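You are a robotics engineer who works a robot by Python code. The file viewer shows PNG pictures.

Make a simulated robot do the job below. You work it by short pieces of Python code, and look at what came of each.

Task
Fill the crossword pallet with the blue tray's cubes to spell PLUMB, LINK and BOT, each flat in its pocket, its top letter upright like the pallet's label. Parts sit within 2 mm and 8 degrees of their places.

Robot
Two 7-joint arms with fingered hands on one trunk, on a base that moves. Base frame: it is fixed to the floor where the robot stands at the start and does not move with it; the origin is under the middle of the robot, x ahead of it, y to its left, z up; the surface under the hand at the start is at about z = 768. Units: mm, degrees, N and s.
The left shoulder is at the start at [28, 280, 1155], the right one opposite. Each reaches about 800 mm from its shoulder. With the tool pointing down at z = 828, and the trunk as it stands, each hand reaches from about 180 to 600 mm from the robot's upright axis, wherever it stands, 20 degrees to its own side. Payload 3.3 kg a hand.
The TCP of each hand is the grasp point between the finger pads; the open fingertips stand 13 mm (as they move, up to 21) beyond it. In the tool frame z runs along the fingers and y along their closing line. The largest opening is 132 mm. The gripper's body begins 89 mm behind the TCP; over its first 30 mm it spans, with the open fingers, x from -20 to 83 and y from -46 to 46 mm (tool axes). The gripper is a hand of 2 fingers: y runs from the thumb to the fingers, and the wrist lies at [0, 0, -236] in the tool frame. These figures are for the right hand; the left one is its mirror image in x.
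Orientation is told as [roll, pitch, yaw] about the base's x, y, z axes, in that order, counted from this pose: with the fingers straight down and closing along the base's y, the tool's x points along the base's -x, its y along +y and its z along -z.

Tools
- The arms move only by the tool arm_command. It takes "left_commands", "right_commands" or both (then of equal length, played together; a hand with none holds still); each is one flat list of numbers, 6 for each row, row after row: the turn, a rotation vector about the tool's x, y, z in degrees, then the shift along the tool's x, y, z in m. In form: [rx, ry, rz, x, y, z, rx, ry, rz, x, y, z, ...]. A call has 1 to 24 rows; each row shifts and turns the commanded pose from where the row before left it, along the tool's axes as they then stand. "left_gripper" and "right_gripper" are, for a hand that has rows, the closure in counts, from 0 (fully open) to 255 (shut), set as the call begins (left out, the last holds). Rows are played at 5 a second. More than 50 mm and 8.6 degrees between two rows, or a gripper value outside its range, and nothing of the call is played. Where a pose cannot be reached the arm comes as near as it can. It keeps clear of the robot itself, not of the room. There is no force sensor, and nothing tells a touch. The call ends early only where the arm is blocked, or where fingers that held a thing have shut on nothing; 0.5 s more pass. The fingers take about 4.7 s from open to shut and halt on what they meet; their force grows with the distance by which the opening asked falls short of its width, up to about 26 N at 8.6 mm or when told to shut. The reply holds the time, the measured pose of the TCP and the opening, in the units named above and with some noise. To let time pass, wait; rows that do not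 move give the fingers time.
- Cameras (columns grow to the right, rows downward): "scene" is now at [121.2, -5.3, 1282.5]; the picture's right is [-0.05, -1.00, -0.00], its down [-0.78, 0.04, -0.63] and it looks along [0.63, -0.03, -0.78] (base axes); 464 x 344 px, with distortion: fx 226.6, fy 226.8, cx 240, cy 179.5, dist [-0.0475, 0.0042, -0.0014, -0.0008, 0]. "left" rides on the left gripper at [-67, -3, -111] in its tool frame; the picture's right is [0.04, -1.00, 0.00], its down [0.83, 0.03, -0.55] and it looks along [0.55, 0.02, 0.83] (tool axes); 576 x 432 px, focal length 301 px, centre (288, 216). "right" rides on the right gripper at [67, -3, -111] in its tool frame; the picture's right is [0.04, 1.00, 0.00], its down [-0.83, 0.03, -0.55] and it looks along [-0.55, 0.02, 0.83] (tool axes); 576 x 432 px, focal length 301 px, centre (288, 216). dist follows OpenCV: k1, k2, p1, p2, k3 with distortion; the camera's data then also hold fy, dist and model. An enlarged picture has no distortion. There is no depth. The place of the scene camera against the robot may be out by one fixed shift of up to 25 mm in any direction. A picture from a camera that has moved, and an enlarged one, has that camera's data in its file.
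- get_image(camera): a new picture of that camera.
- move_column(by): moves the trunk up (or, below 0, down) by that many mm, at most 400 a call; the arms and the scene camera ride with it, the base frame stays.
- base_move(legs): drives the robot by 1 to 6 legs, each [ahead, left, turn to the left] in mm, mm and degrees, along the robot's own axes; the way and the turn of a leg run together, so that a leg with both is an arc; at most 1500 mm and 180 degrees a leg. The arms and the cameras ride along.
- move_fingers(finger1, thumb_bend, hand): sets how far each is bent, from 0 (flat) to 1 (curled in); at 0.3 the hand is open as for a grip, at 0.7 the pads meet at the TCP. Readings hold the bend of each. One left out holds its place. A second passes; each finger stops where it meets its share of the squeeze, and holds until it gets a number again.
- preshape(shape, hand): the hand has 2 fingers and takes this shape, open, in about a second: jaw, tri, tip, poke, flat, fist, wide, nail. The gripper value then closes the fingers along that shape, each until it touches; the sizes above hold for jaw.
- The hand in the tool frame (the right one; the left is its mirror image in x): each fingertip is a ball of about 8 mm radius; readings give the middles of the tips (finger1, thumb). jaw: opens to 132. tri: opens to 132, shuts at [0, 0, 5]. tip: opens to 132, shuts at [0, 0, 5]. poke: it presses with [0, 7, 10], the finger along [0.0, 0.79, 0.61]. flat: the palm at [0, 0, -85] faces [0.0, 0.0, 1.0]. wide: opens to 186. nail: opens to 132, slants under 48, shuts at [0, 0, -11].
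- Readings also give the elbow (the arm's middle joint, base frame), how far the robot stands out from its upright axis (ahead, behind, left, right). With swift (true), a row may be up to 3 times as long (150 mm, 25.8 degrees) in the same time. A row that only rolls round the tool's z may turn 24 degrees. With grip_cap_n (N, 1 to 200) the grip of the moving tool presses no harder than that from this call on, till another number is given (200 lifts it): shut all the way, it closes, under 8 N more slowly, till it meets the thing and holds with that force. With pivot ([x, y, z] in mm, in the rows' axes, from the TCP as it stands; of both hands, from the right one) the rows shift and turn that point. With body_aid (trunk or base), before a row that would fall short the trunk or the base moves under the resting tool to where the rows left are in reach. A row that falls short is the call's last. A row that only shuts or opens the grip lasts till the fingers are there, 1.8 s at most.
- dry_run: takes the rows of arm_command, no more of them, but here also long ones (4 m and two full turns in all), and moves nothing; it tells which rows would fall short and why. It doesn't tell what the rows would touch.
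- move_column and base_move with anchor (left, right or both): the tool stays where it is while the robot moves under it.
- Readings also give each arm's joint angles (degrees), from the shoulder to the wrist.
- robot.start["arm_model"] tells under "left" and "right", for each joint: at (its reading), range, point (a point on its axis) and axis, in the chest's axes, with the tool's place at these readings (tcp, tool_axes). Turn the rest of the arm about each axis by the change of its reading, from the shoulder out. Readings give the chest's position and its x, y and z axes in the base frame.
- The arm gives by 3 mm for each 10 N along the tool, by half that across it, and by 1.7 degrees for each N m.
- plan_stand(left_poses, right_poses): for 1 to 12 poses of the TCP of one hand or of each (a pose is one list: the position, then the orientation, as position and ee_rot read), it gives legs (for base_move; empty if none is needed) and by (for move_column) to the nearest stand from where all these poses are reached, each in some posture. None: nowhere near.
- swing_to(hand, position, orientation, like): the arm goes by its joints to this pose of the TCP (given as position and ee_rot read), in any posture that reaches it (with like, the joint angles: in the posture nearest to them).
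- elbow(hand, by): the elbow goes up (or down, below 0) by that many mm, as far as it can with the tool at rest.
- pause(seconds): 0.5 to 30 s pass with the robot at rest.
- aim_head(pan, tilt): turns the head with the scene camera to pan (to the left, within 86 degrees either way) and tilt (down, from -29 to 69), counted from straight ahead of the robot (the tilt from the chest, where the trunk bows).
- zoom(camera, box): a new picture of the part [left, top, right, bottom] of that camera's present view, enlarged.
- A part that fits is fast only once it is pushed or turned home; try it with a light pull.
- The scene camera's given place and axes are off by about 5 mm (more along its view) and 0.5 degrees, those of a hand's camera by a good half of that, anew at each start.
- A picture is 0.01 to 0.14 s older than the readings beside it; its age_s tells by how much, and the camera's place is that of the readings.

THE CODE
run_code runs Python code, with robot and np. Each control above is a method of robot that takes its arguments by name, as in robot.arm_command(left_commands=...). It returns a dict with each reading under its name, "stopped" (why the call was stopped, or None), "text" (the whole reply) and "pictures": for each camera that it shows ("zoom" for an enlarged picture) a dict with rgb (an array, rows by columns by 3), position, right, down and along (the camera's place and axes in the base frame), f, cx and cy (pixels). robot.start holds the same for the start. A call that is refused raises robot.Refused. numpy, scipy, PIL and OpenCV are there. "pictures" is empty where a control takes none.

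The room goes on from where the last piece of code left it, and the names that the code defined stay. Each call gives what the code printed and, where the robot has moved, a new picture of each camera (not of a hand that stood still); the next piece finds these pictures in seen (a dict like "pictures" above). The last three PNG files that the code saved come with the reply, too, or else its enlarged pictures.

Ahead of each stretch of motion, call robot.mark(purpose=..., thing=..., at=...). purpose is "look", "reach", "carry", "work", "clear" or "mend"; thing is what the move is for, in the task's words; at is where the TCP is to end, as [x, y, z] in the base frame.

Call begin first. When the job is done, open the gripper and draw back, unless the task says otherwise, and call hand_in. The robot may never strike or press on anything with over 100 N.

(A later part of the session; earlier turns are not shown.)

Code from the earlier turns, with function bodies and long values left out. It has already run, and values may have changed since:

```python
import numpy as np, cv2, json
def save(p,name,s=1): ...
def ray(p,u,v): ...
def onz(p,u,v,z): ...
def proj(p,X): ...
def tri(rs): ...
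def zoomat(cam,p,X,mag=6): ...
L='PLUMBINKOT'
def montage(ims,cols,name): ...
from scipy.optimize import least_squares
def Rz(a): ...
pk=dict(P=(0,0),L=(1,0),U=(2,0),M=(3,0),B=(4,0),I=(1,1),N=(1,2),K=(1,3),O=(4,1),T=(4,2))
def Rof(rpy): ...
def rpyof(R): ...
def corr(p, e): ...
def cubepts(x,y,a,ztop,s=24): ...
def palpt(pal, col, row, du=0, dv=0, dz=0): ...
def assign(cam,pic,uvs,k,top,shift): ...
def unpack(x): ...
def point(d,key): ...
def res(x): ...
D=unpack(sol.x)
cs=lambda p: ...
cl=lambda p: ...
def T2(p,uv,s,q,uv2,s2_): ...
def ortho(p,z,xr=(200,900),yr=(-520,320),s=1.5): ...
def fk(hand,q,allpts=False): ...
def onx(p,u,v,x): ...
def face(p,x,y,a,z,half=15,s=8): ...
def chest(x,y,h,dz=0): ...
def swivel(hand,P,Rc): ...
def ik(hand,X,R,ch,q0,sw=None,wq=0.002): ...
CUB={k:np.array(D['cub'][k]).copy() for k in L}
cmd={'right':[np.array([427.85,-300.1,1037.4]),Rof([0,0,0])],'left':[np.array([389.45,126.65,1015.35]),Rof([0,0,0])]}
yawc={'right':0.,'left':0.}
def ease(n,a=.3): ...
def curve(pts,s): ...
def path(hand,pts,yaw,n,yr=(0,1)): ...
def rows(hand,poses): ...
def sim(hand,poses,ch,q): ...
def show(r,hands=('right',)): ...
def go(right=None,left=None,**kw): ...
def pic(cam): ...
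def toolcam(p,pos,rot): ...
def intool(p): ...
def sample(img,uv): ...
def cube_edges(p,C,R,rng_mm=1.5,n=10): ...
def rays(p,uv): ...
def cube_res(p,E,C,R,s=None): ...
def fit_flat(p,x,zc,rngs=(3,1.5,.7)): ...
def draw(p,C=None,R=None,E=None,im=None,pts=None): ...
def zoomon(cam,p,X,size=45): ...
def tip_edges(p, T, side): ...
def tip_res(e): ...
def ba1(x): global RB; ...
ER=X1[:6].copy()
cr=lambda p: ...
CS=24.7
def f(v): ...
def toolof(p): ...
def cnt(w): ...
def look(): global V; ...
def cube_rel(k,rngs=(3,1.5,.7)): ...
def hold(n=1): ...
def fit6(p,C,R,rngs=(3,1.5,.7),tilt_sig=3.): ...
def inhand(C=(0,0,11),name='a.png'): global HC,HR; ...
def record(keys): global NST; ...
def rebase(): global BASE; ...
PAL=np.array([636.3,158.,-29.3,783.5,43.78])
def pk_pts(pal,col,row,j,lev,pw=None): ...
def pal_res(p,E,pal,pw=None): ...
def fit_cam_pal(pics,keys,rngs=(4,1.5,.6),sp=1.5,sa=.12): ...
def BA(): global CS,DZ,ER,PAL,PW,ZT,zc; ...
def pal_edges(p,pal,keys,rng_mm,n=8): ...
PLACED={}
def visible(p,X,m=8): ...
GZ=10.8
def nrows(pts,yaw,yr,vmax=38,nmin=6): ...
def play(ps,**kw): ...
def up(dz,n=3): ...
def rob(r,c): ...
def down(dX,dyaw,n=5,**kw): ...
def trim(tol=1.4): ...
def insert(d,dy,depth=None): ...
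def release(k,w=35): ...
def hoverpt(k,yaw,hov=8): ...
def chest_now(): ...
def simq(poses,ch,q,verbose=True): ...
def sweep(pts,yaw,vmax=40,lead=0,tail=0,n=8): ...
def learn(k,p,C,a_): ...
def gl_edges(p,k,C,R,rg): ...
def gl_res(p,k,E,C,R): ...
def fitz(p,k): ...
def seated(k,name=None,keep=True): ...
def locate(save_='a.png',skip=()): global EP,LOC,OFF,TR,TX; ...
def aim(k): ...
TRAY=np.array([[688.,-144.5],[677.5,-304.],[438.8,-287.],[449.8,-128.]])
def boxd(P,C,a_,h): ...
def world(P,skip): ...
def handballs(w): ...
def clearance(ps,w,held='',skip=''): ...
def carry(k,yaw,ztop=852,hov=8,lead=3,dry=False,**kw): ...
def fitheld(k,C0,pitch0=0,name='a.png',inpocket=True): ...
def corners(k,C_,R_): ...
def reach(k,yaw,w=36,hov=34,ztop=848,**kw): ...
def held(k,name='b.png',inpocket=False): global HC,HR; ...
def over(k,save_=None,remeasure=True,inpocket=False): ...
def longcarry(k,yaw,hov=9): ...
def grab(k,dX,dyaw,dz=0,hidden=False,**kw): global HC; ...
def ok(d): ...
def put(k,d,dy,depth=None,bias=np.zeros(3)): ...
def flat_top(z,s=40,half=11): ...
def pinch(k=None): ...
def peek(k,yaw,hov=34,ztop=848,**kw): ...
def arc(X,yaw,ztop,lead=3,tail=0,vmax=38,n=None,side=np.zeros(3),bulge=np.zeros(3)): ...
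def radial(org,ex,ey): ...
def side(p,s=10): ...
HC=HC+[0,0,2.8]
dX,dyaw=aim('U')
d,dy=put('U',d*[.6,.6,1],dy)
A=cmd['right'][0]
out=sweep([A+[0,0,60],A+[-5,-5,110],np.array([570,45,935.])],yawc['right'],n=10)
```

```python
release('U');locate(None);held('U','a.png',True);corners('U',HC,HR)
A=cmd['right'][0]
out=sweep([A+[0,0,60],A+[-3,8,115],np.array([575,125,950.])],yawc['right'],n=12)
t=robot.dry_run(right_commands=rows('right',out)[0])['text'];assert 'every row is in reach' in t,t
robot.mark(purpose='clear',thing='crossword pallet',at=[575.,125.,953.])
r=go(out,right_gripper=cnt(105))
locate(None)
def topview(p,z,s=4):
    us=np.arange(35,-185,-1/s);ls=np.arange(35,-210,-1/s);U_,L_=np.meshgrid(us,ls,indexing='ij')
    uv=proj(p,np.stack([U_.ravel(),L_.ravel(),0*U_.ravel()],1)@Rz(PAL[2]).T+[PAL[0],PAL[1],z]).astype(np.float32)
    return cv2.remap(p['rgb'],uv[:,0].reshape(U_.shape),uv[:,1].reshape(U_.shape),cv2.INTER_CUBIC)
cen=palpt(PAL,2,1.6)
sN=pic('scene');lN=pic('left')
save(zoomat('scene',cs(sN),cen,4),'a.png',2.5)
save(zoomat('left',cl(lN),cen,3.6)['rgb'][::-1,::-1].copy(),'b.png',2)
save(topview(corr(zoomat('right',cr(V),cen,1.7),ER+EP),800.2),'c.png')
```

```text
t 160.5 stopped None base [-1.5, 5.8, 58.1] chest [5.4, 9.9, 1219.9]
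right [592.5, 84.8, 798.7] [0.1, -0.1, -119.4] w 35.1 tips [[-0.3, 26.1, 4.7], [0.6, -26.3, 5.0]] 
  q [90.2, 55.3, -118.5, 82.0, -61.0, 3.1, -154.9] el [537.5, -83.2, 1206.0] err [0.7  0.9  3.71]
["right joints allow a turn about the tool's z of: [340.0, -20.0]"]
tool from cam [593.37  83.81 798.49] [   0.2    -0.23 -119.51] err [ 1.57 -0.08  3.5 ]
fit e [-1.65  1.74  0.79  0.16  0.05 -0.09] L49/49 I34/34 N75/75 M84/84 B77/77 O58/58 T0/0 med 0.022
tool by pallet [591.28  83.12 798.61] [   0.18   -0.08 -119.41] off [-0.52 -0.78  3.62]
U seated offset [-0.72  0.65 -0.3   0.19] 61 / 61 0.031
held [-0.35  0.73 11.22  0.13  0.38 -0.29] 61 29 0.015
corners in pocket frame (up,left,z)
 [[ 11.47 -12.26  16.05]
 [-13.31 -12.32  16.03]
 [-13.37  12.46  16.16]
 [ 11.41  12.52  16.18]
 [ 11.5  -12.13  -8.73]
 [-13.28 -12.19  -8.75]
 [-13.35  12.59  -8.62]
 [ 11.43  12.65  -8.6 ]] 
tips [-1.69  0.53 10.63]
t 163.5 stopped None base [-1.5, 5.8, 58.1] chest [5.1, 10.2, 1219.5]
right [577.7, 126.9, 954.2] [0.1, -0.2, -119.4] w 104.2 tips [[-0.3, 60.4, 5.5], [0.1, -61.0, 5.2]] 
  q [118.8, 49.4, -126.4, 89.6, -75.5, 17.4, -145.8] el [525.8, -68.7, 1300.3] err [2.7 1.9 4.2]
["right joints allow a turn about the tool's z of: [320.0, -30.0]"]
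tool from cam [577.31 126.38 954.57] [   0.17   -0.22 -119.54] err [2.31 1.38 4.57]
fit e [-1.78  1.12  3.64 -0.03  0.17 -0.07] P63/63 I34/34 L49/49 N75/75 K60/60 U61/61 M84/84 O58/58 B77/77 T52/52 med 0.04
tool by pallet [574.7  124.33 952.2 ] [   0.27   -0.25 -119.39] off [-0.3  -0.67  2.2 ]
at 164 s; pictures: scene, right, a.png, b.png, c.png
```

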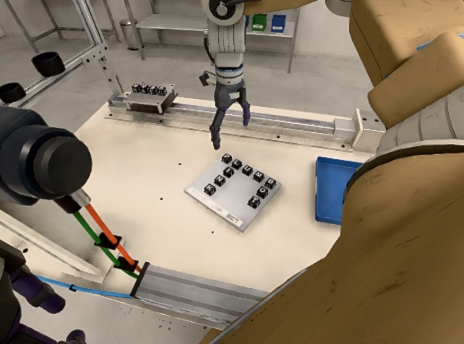

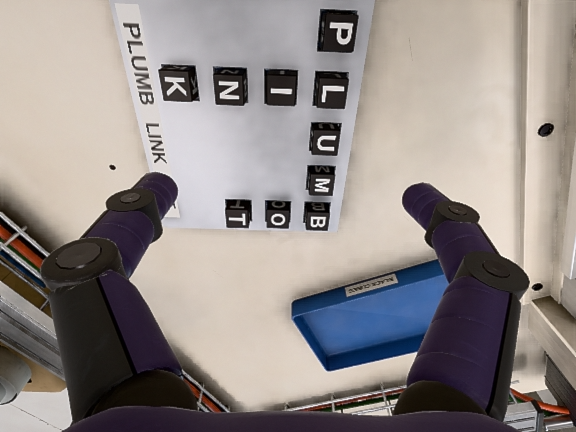

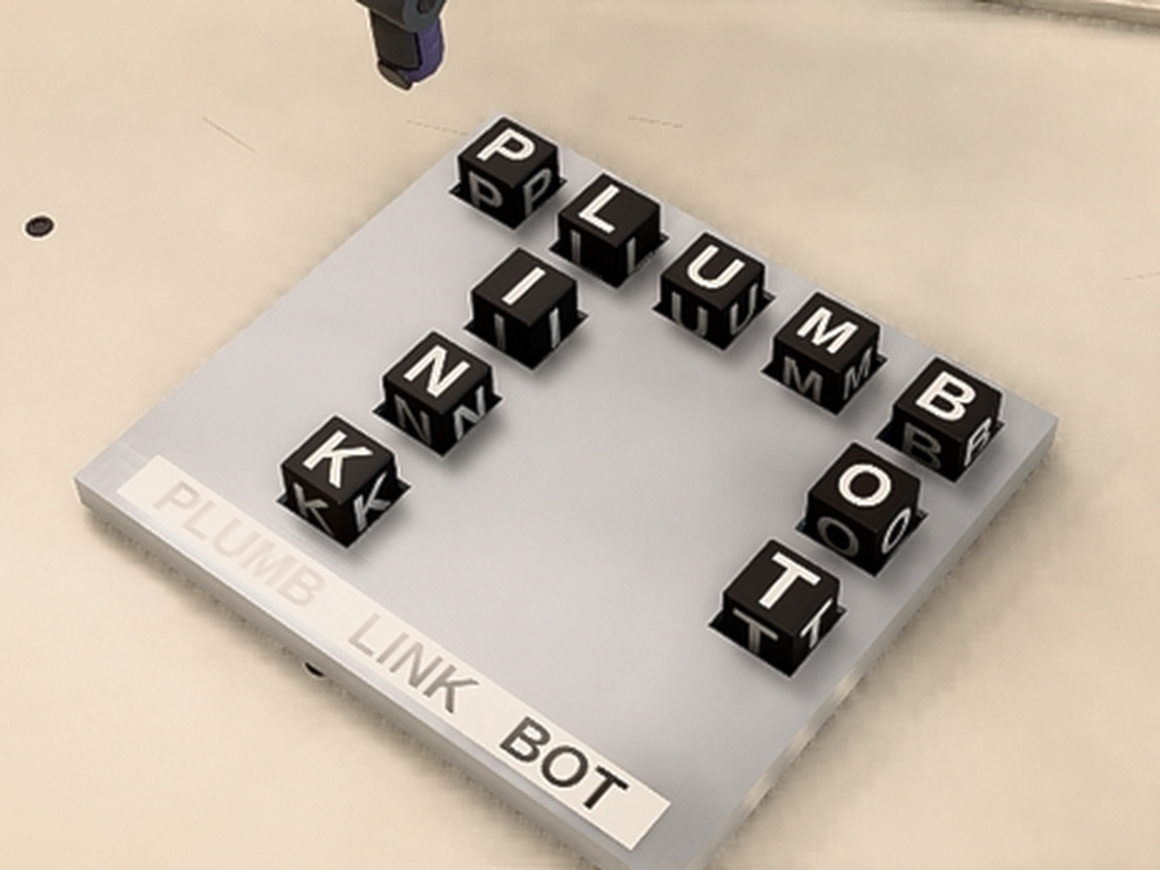

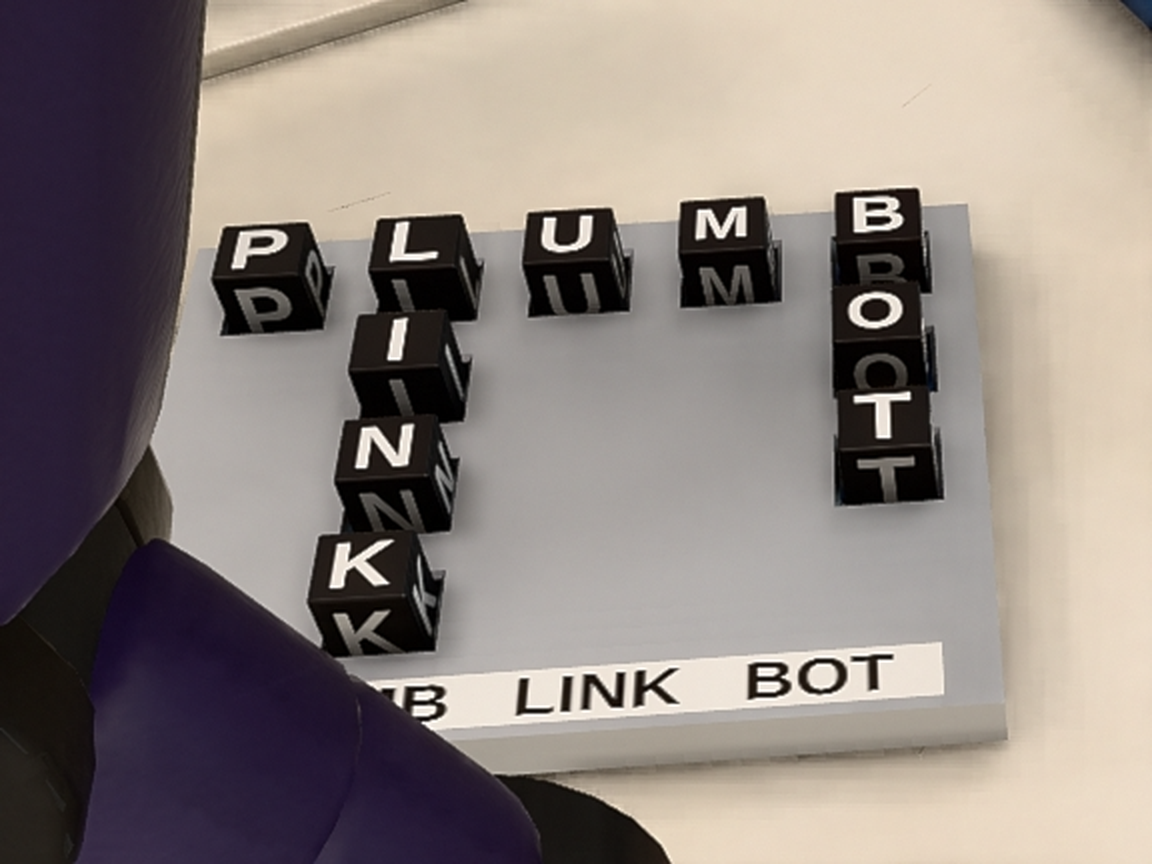

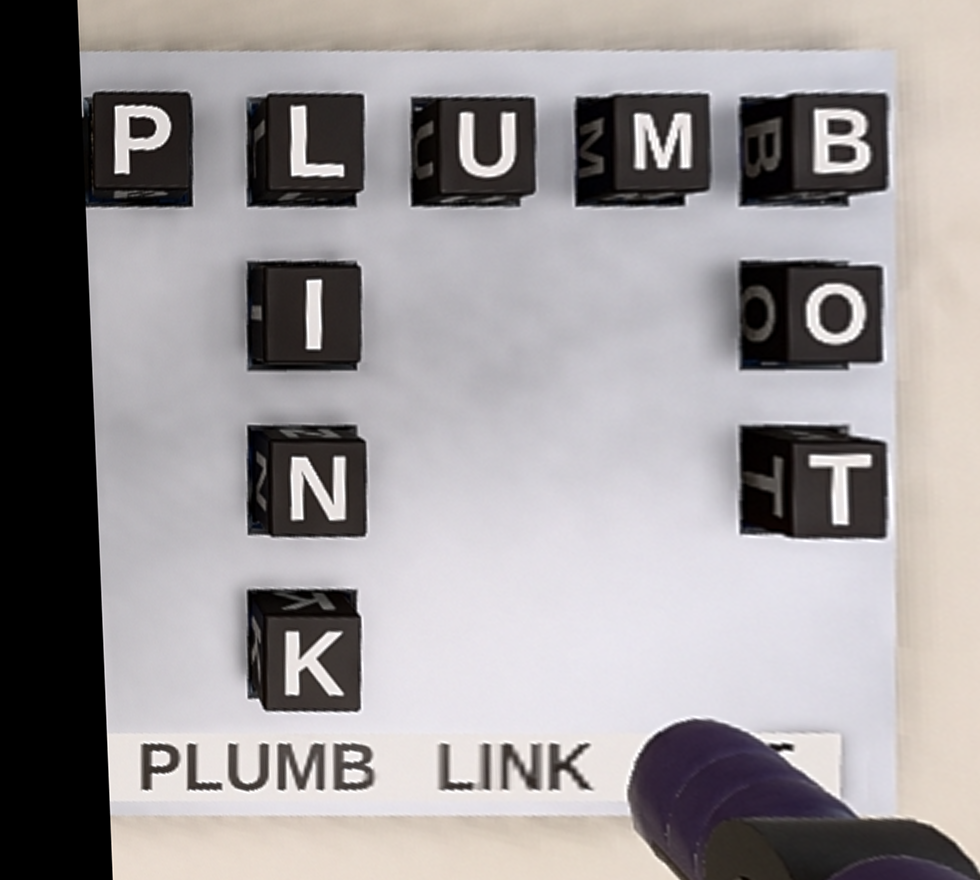

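```python
RP=dict(zip(LOC[1],LOC[0]));LP={k:zoomat('left',cl(lN),PLACED[k][0],8) for k in L}
zl=zoomat('left',cl(lN),cen,3.6)
tops=dict(P=(264,249),L=(418,242),U=(568,234),M=(722,224),B=(877,214),I=(398,339),N=(384,446),K=(361,565),O=(876,311),T=(882,416))
f=lambda e:np.r_[np.concatenate([proj(corr(zl,e),PLACED[k][0]+[0,0,CS/2])[0]-[575.25-u/2,431.25-v/2] for k,(u,v) in tops.items()]),(e-D['left'])/([4]*3+[.3]*3)]
eL=least_squares(f,D['left']).x
for rg in(1.5,.8):
    Es={k:gl_edges(corr(LP[k],eL),k,PLACED[k][0],Rz(PLACED[k][1]),rg) for k in L};e0=eL.copy()
    eL=least_squares(lambda e:np.concatenate([rob(gl_res(corr(LP[k],e),k,Es[k],PLACED[k][0],Rz(PLACED[k][1])),.3) for k in L]+[.02*(e-e0)]),eL).x
for k in L:
    C,a_=PLACED[k];p1=corr(RP[k],ER+EP);p2=corr(LP[k],eL)
    E1=gl_edges(p1,k,C,Rz(a_),1);E2=gl_edges(p2,k,C,Rz(a_),1)
    v=least_squares(lambda v:rob(np.r_[gl_res(p1,k,E1,v[:3],Rz(v[3])),gl_res(p2,k,E2,v[:3],Rz(v[3]))],.3),np.r_[C,a_]).x
    dd=v[:3]-palpt(PAL,*pk[k]);print(k,'offset %.1f mm, top above pallet %.1f mm, turn %.1f deg'%(np.hypot(*dd[:2]),dd[2]+CS/2,v[3]-PAL[2]),len(E1),len(E2))
q=corr(V,ER+EP);print('tray corners',onz(q,291,318,796.5),onz(q,326,372,796.5),'were',TRAY[3],TRAY[2])
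```

```text
P offset 0.5 mm, top above pallet 16.3 mm, turn -0.0 deg 63 63
L offset 0.3 mm, top above pallet 16.3 mm, turn 0.1 deg 49 49
U offset 1.0 mm, top above pallet 16.3 mm, turn 0.2 deg 61 61
M offset 0.1 mm, top above pallet 16.2 mm, turn 0.2 deg 84 83
B offset 1.0 mm, top above pallet 16.3 mm, turn 0.0 deg 77 77
I offset 0.6 mm, top above pallet 16.4 mm, turn -0.1 deg 34 34
N offset 1.1 mm, top above pallet 16.5 mm, turn 0.1 deg 75 75
K offset 0.7 mm, top above pallet 16.6 mm, turn -0.3 deg 60 60
O offset 0.7 mm, top above pallet 16.3 mm, turn 0.0 deg 58 58
T offset 0.7 mm, top above pallet 16.4 mm, turn 0.1 deg 52 52
tray corners [ 448.23 -132.07  796.5 ] [ 436.76 -285.34  796.5 ] were [ 449.8 -128. ] [ 438.8 -287. ]
at 164 s; pictures: 713_zoom.png, 714_zoom.png, 715_zoom.png
```

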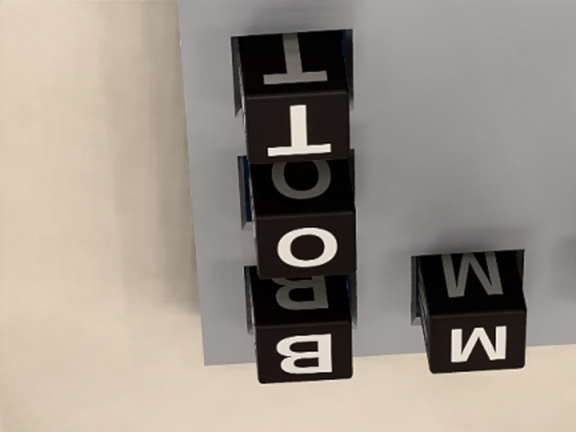

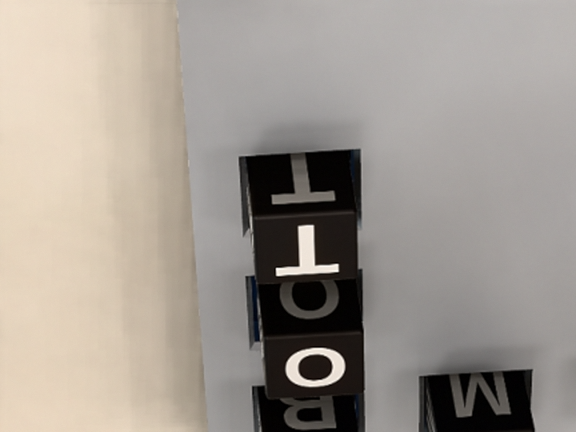

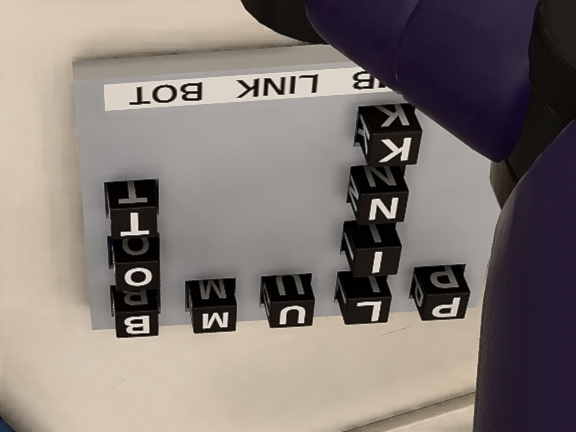

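Request:
hand_in()

```text
Handed in.
```

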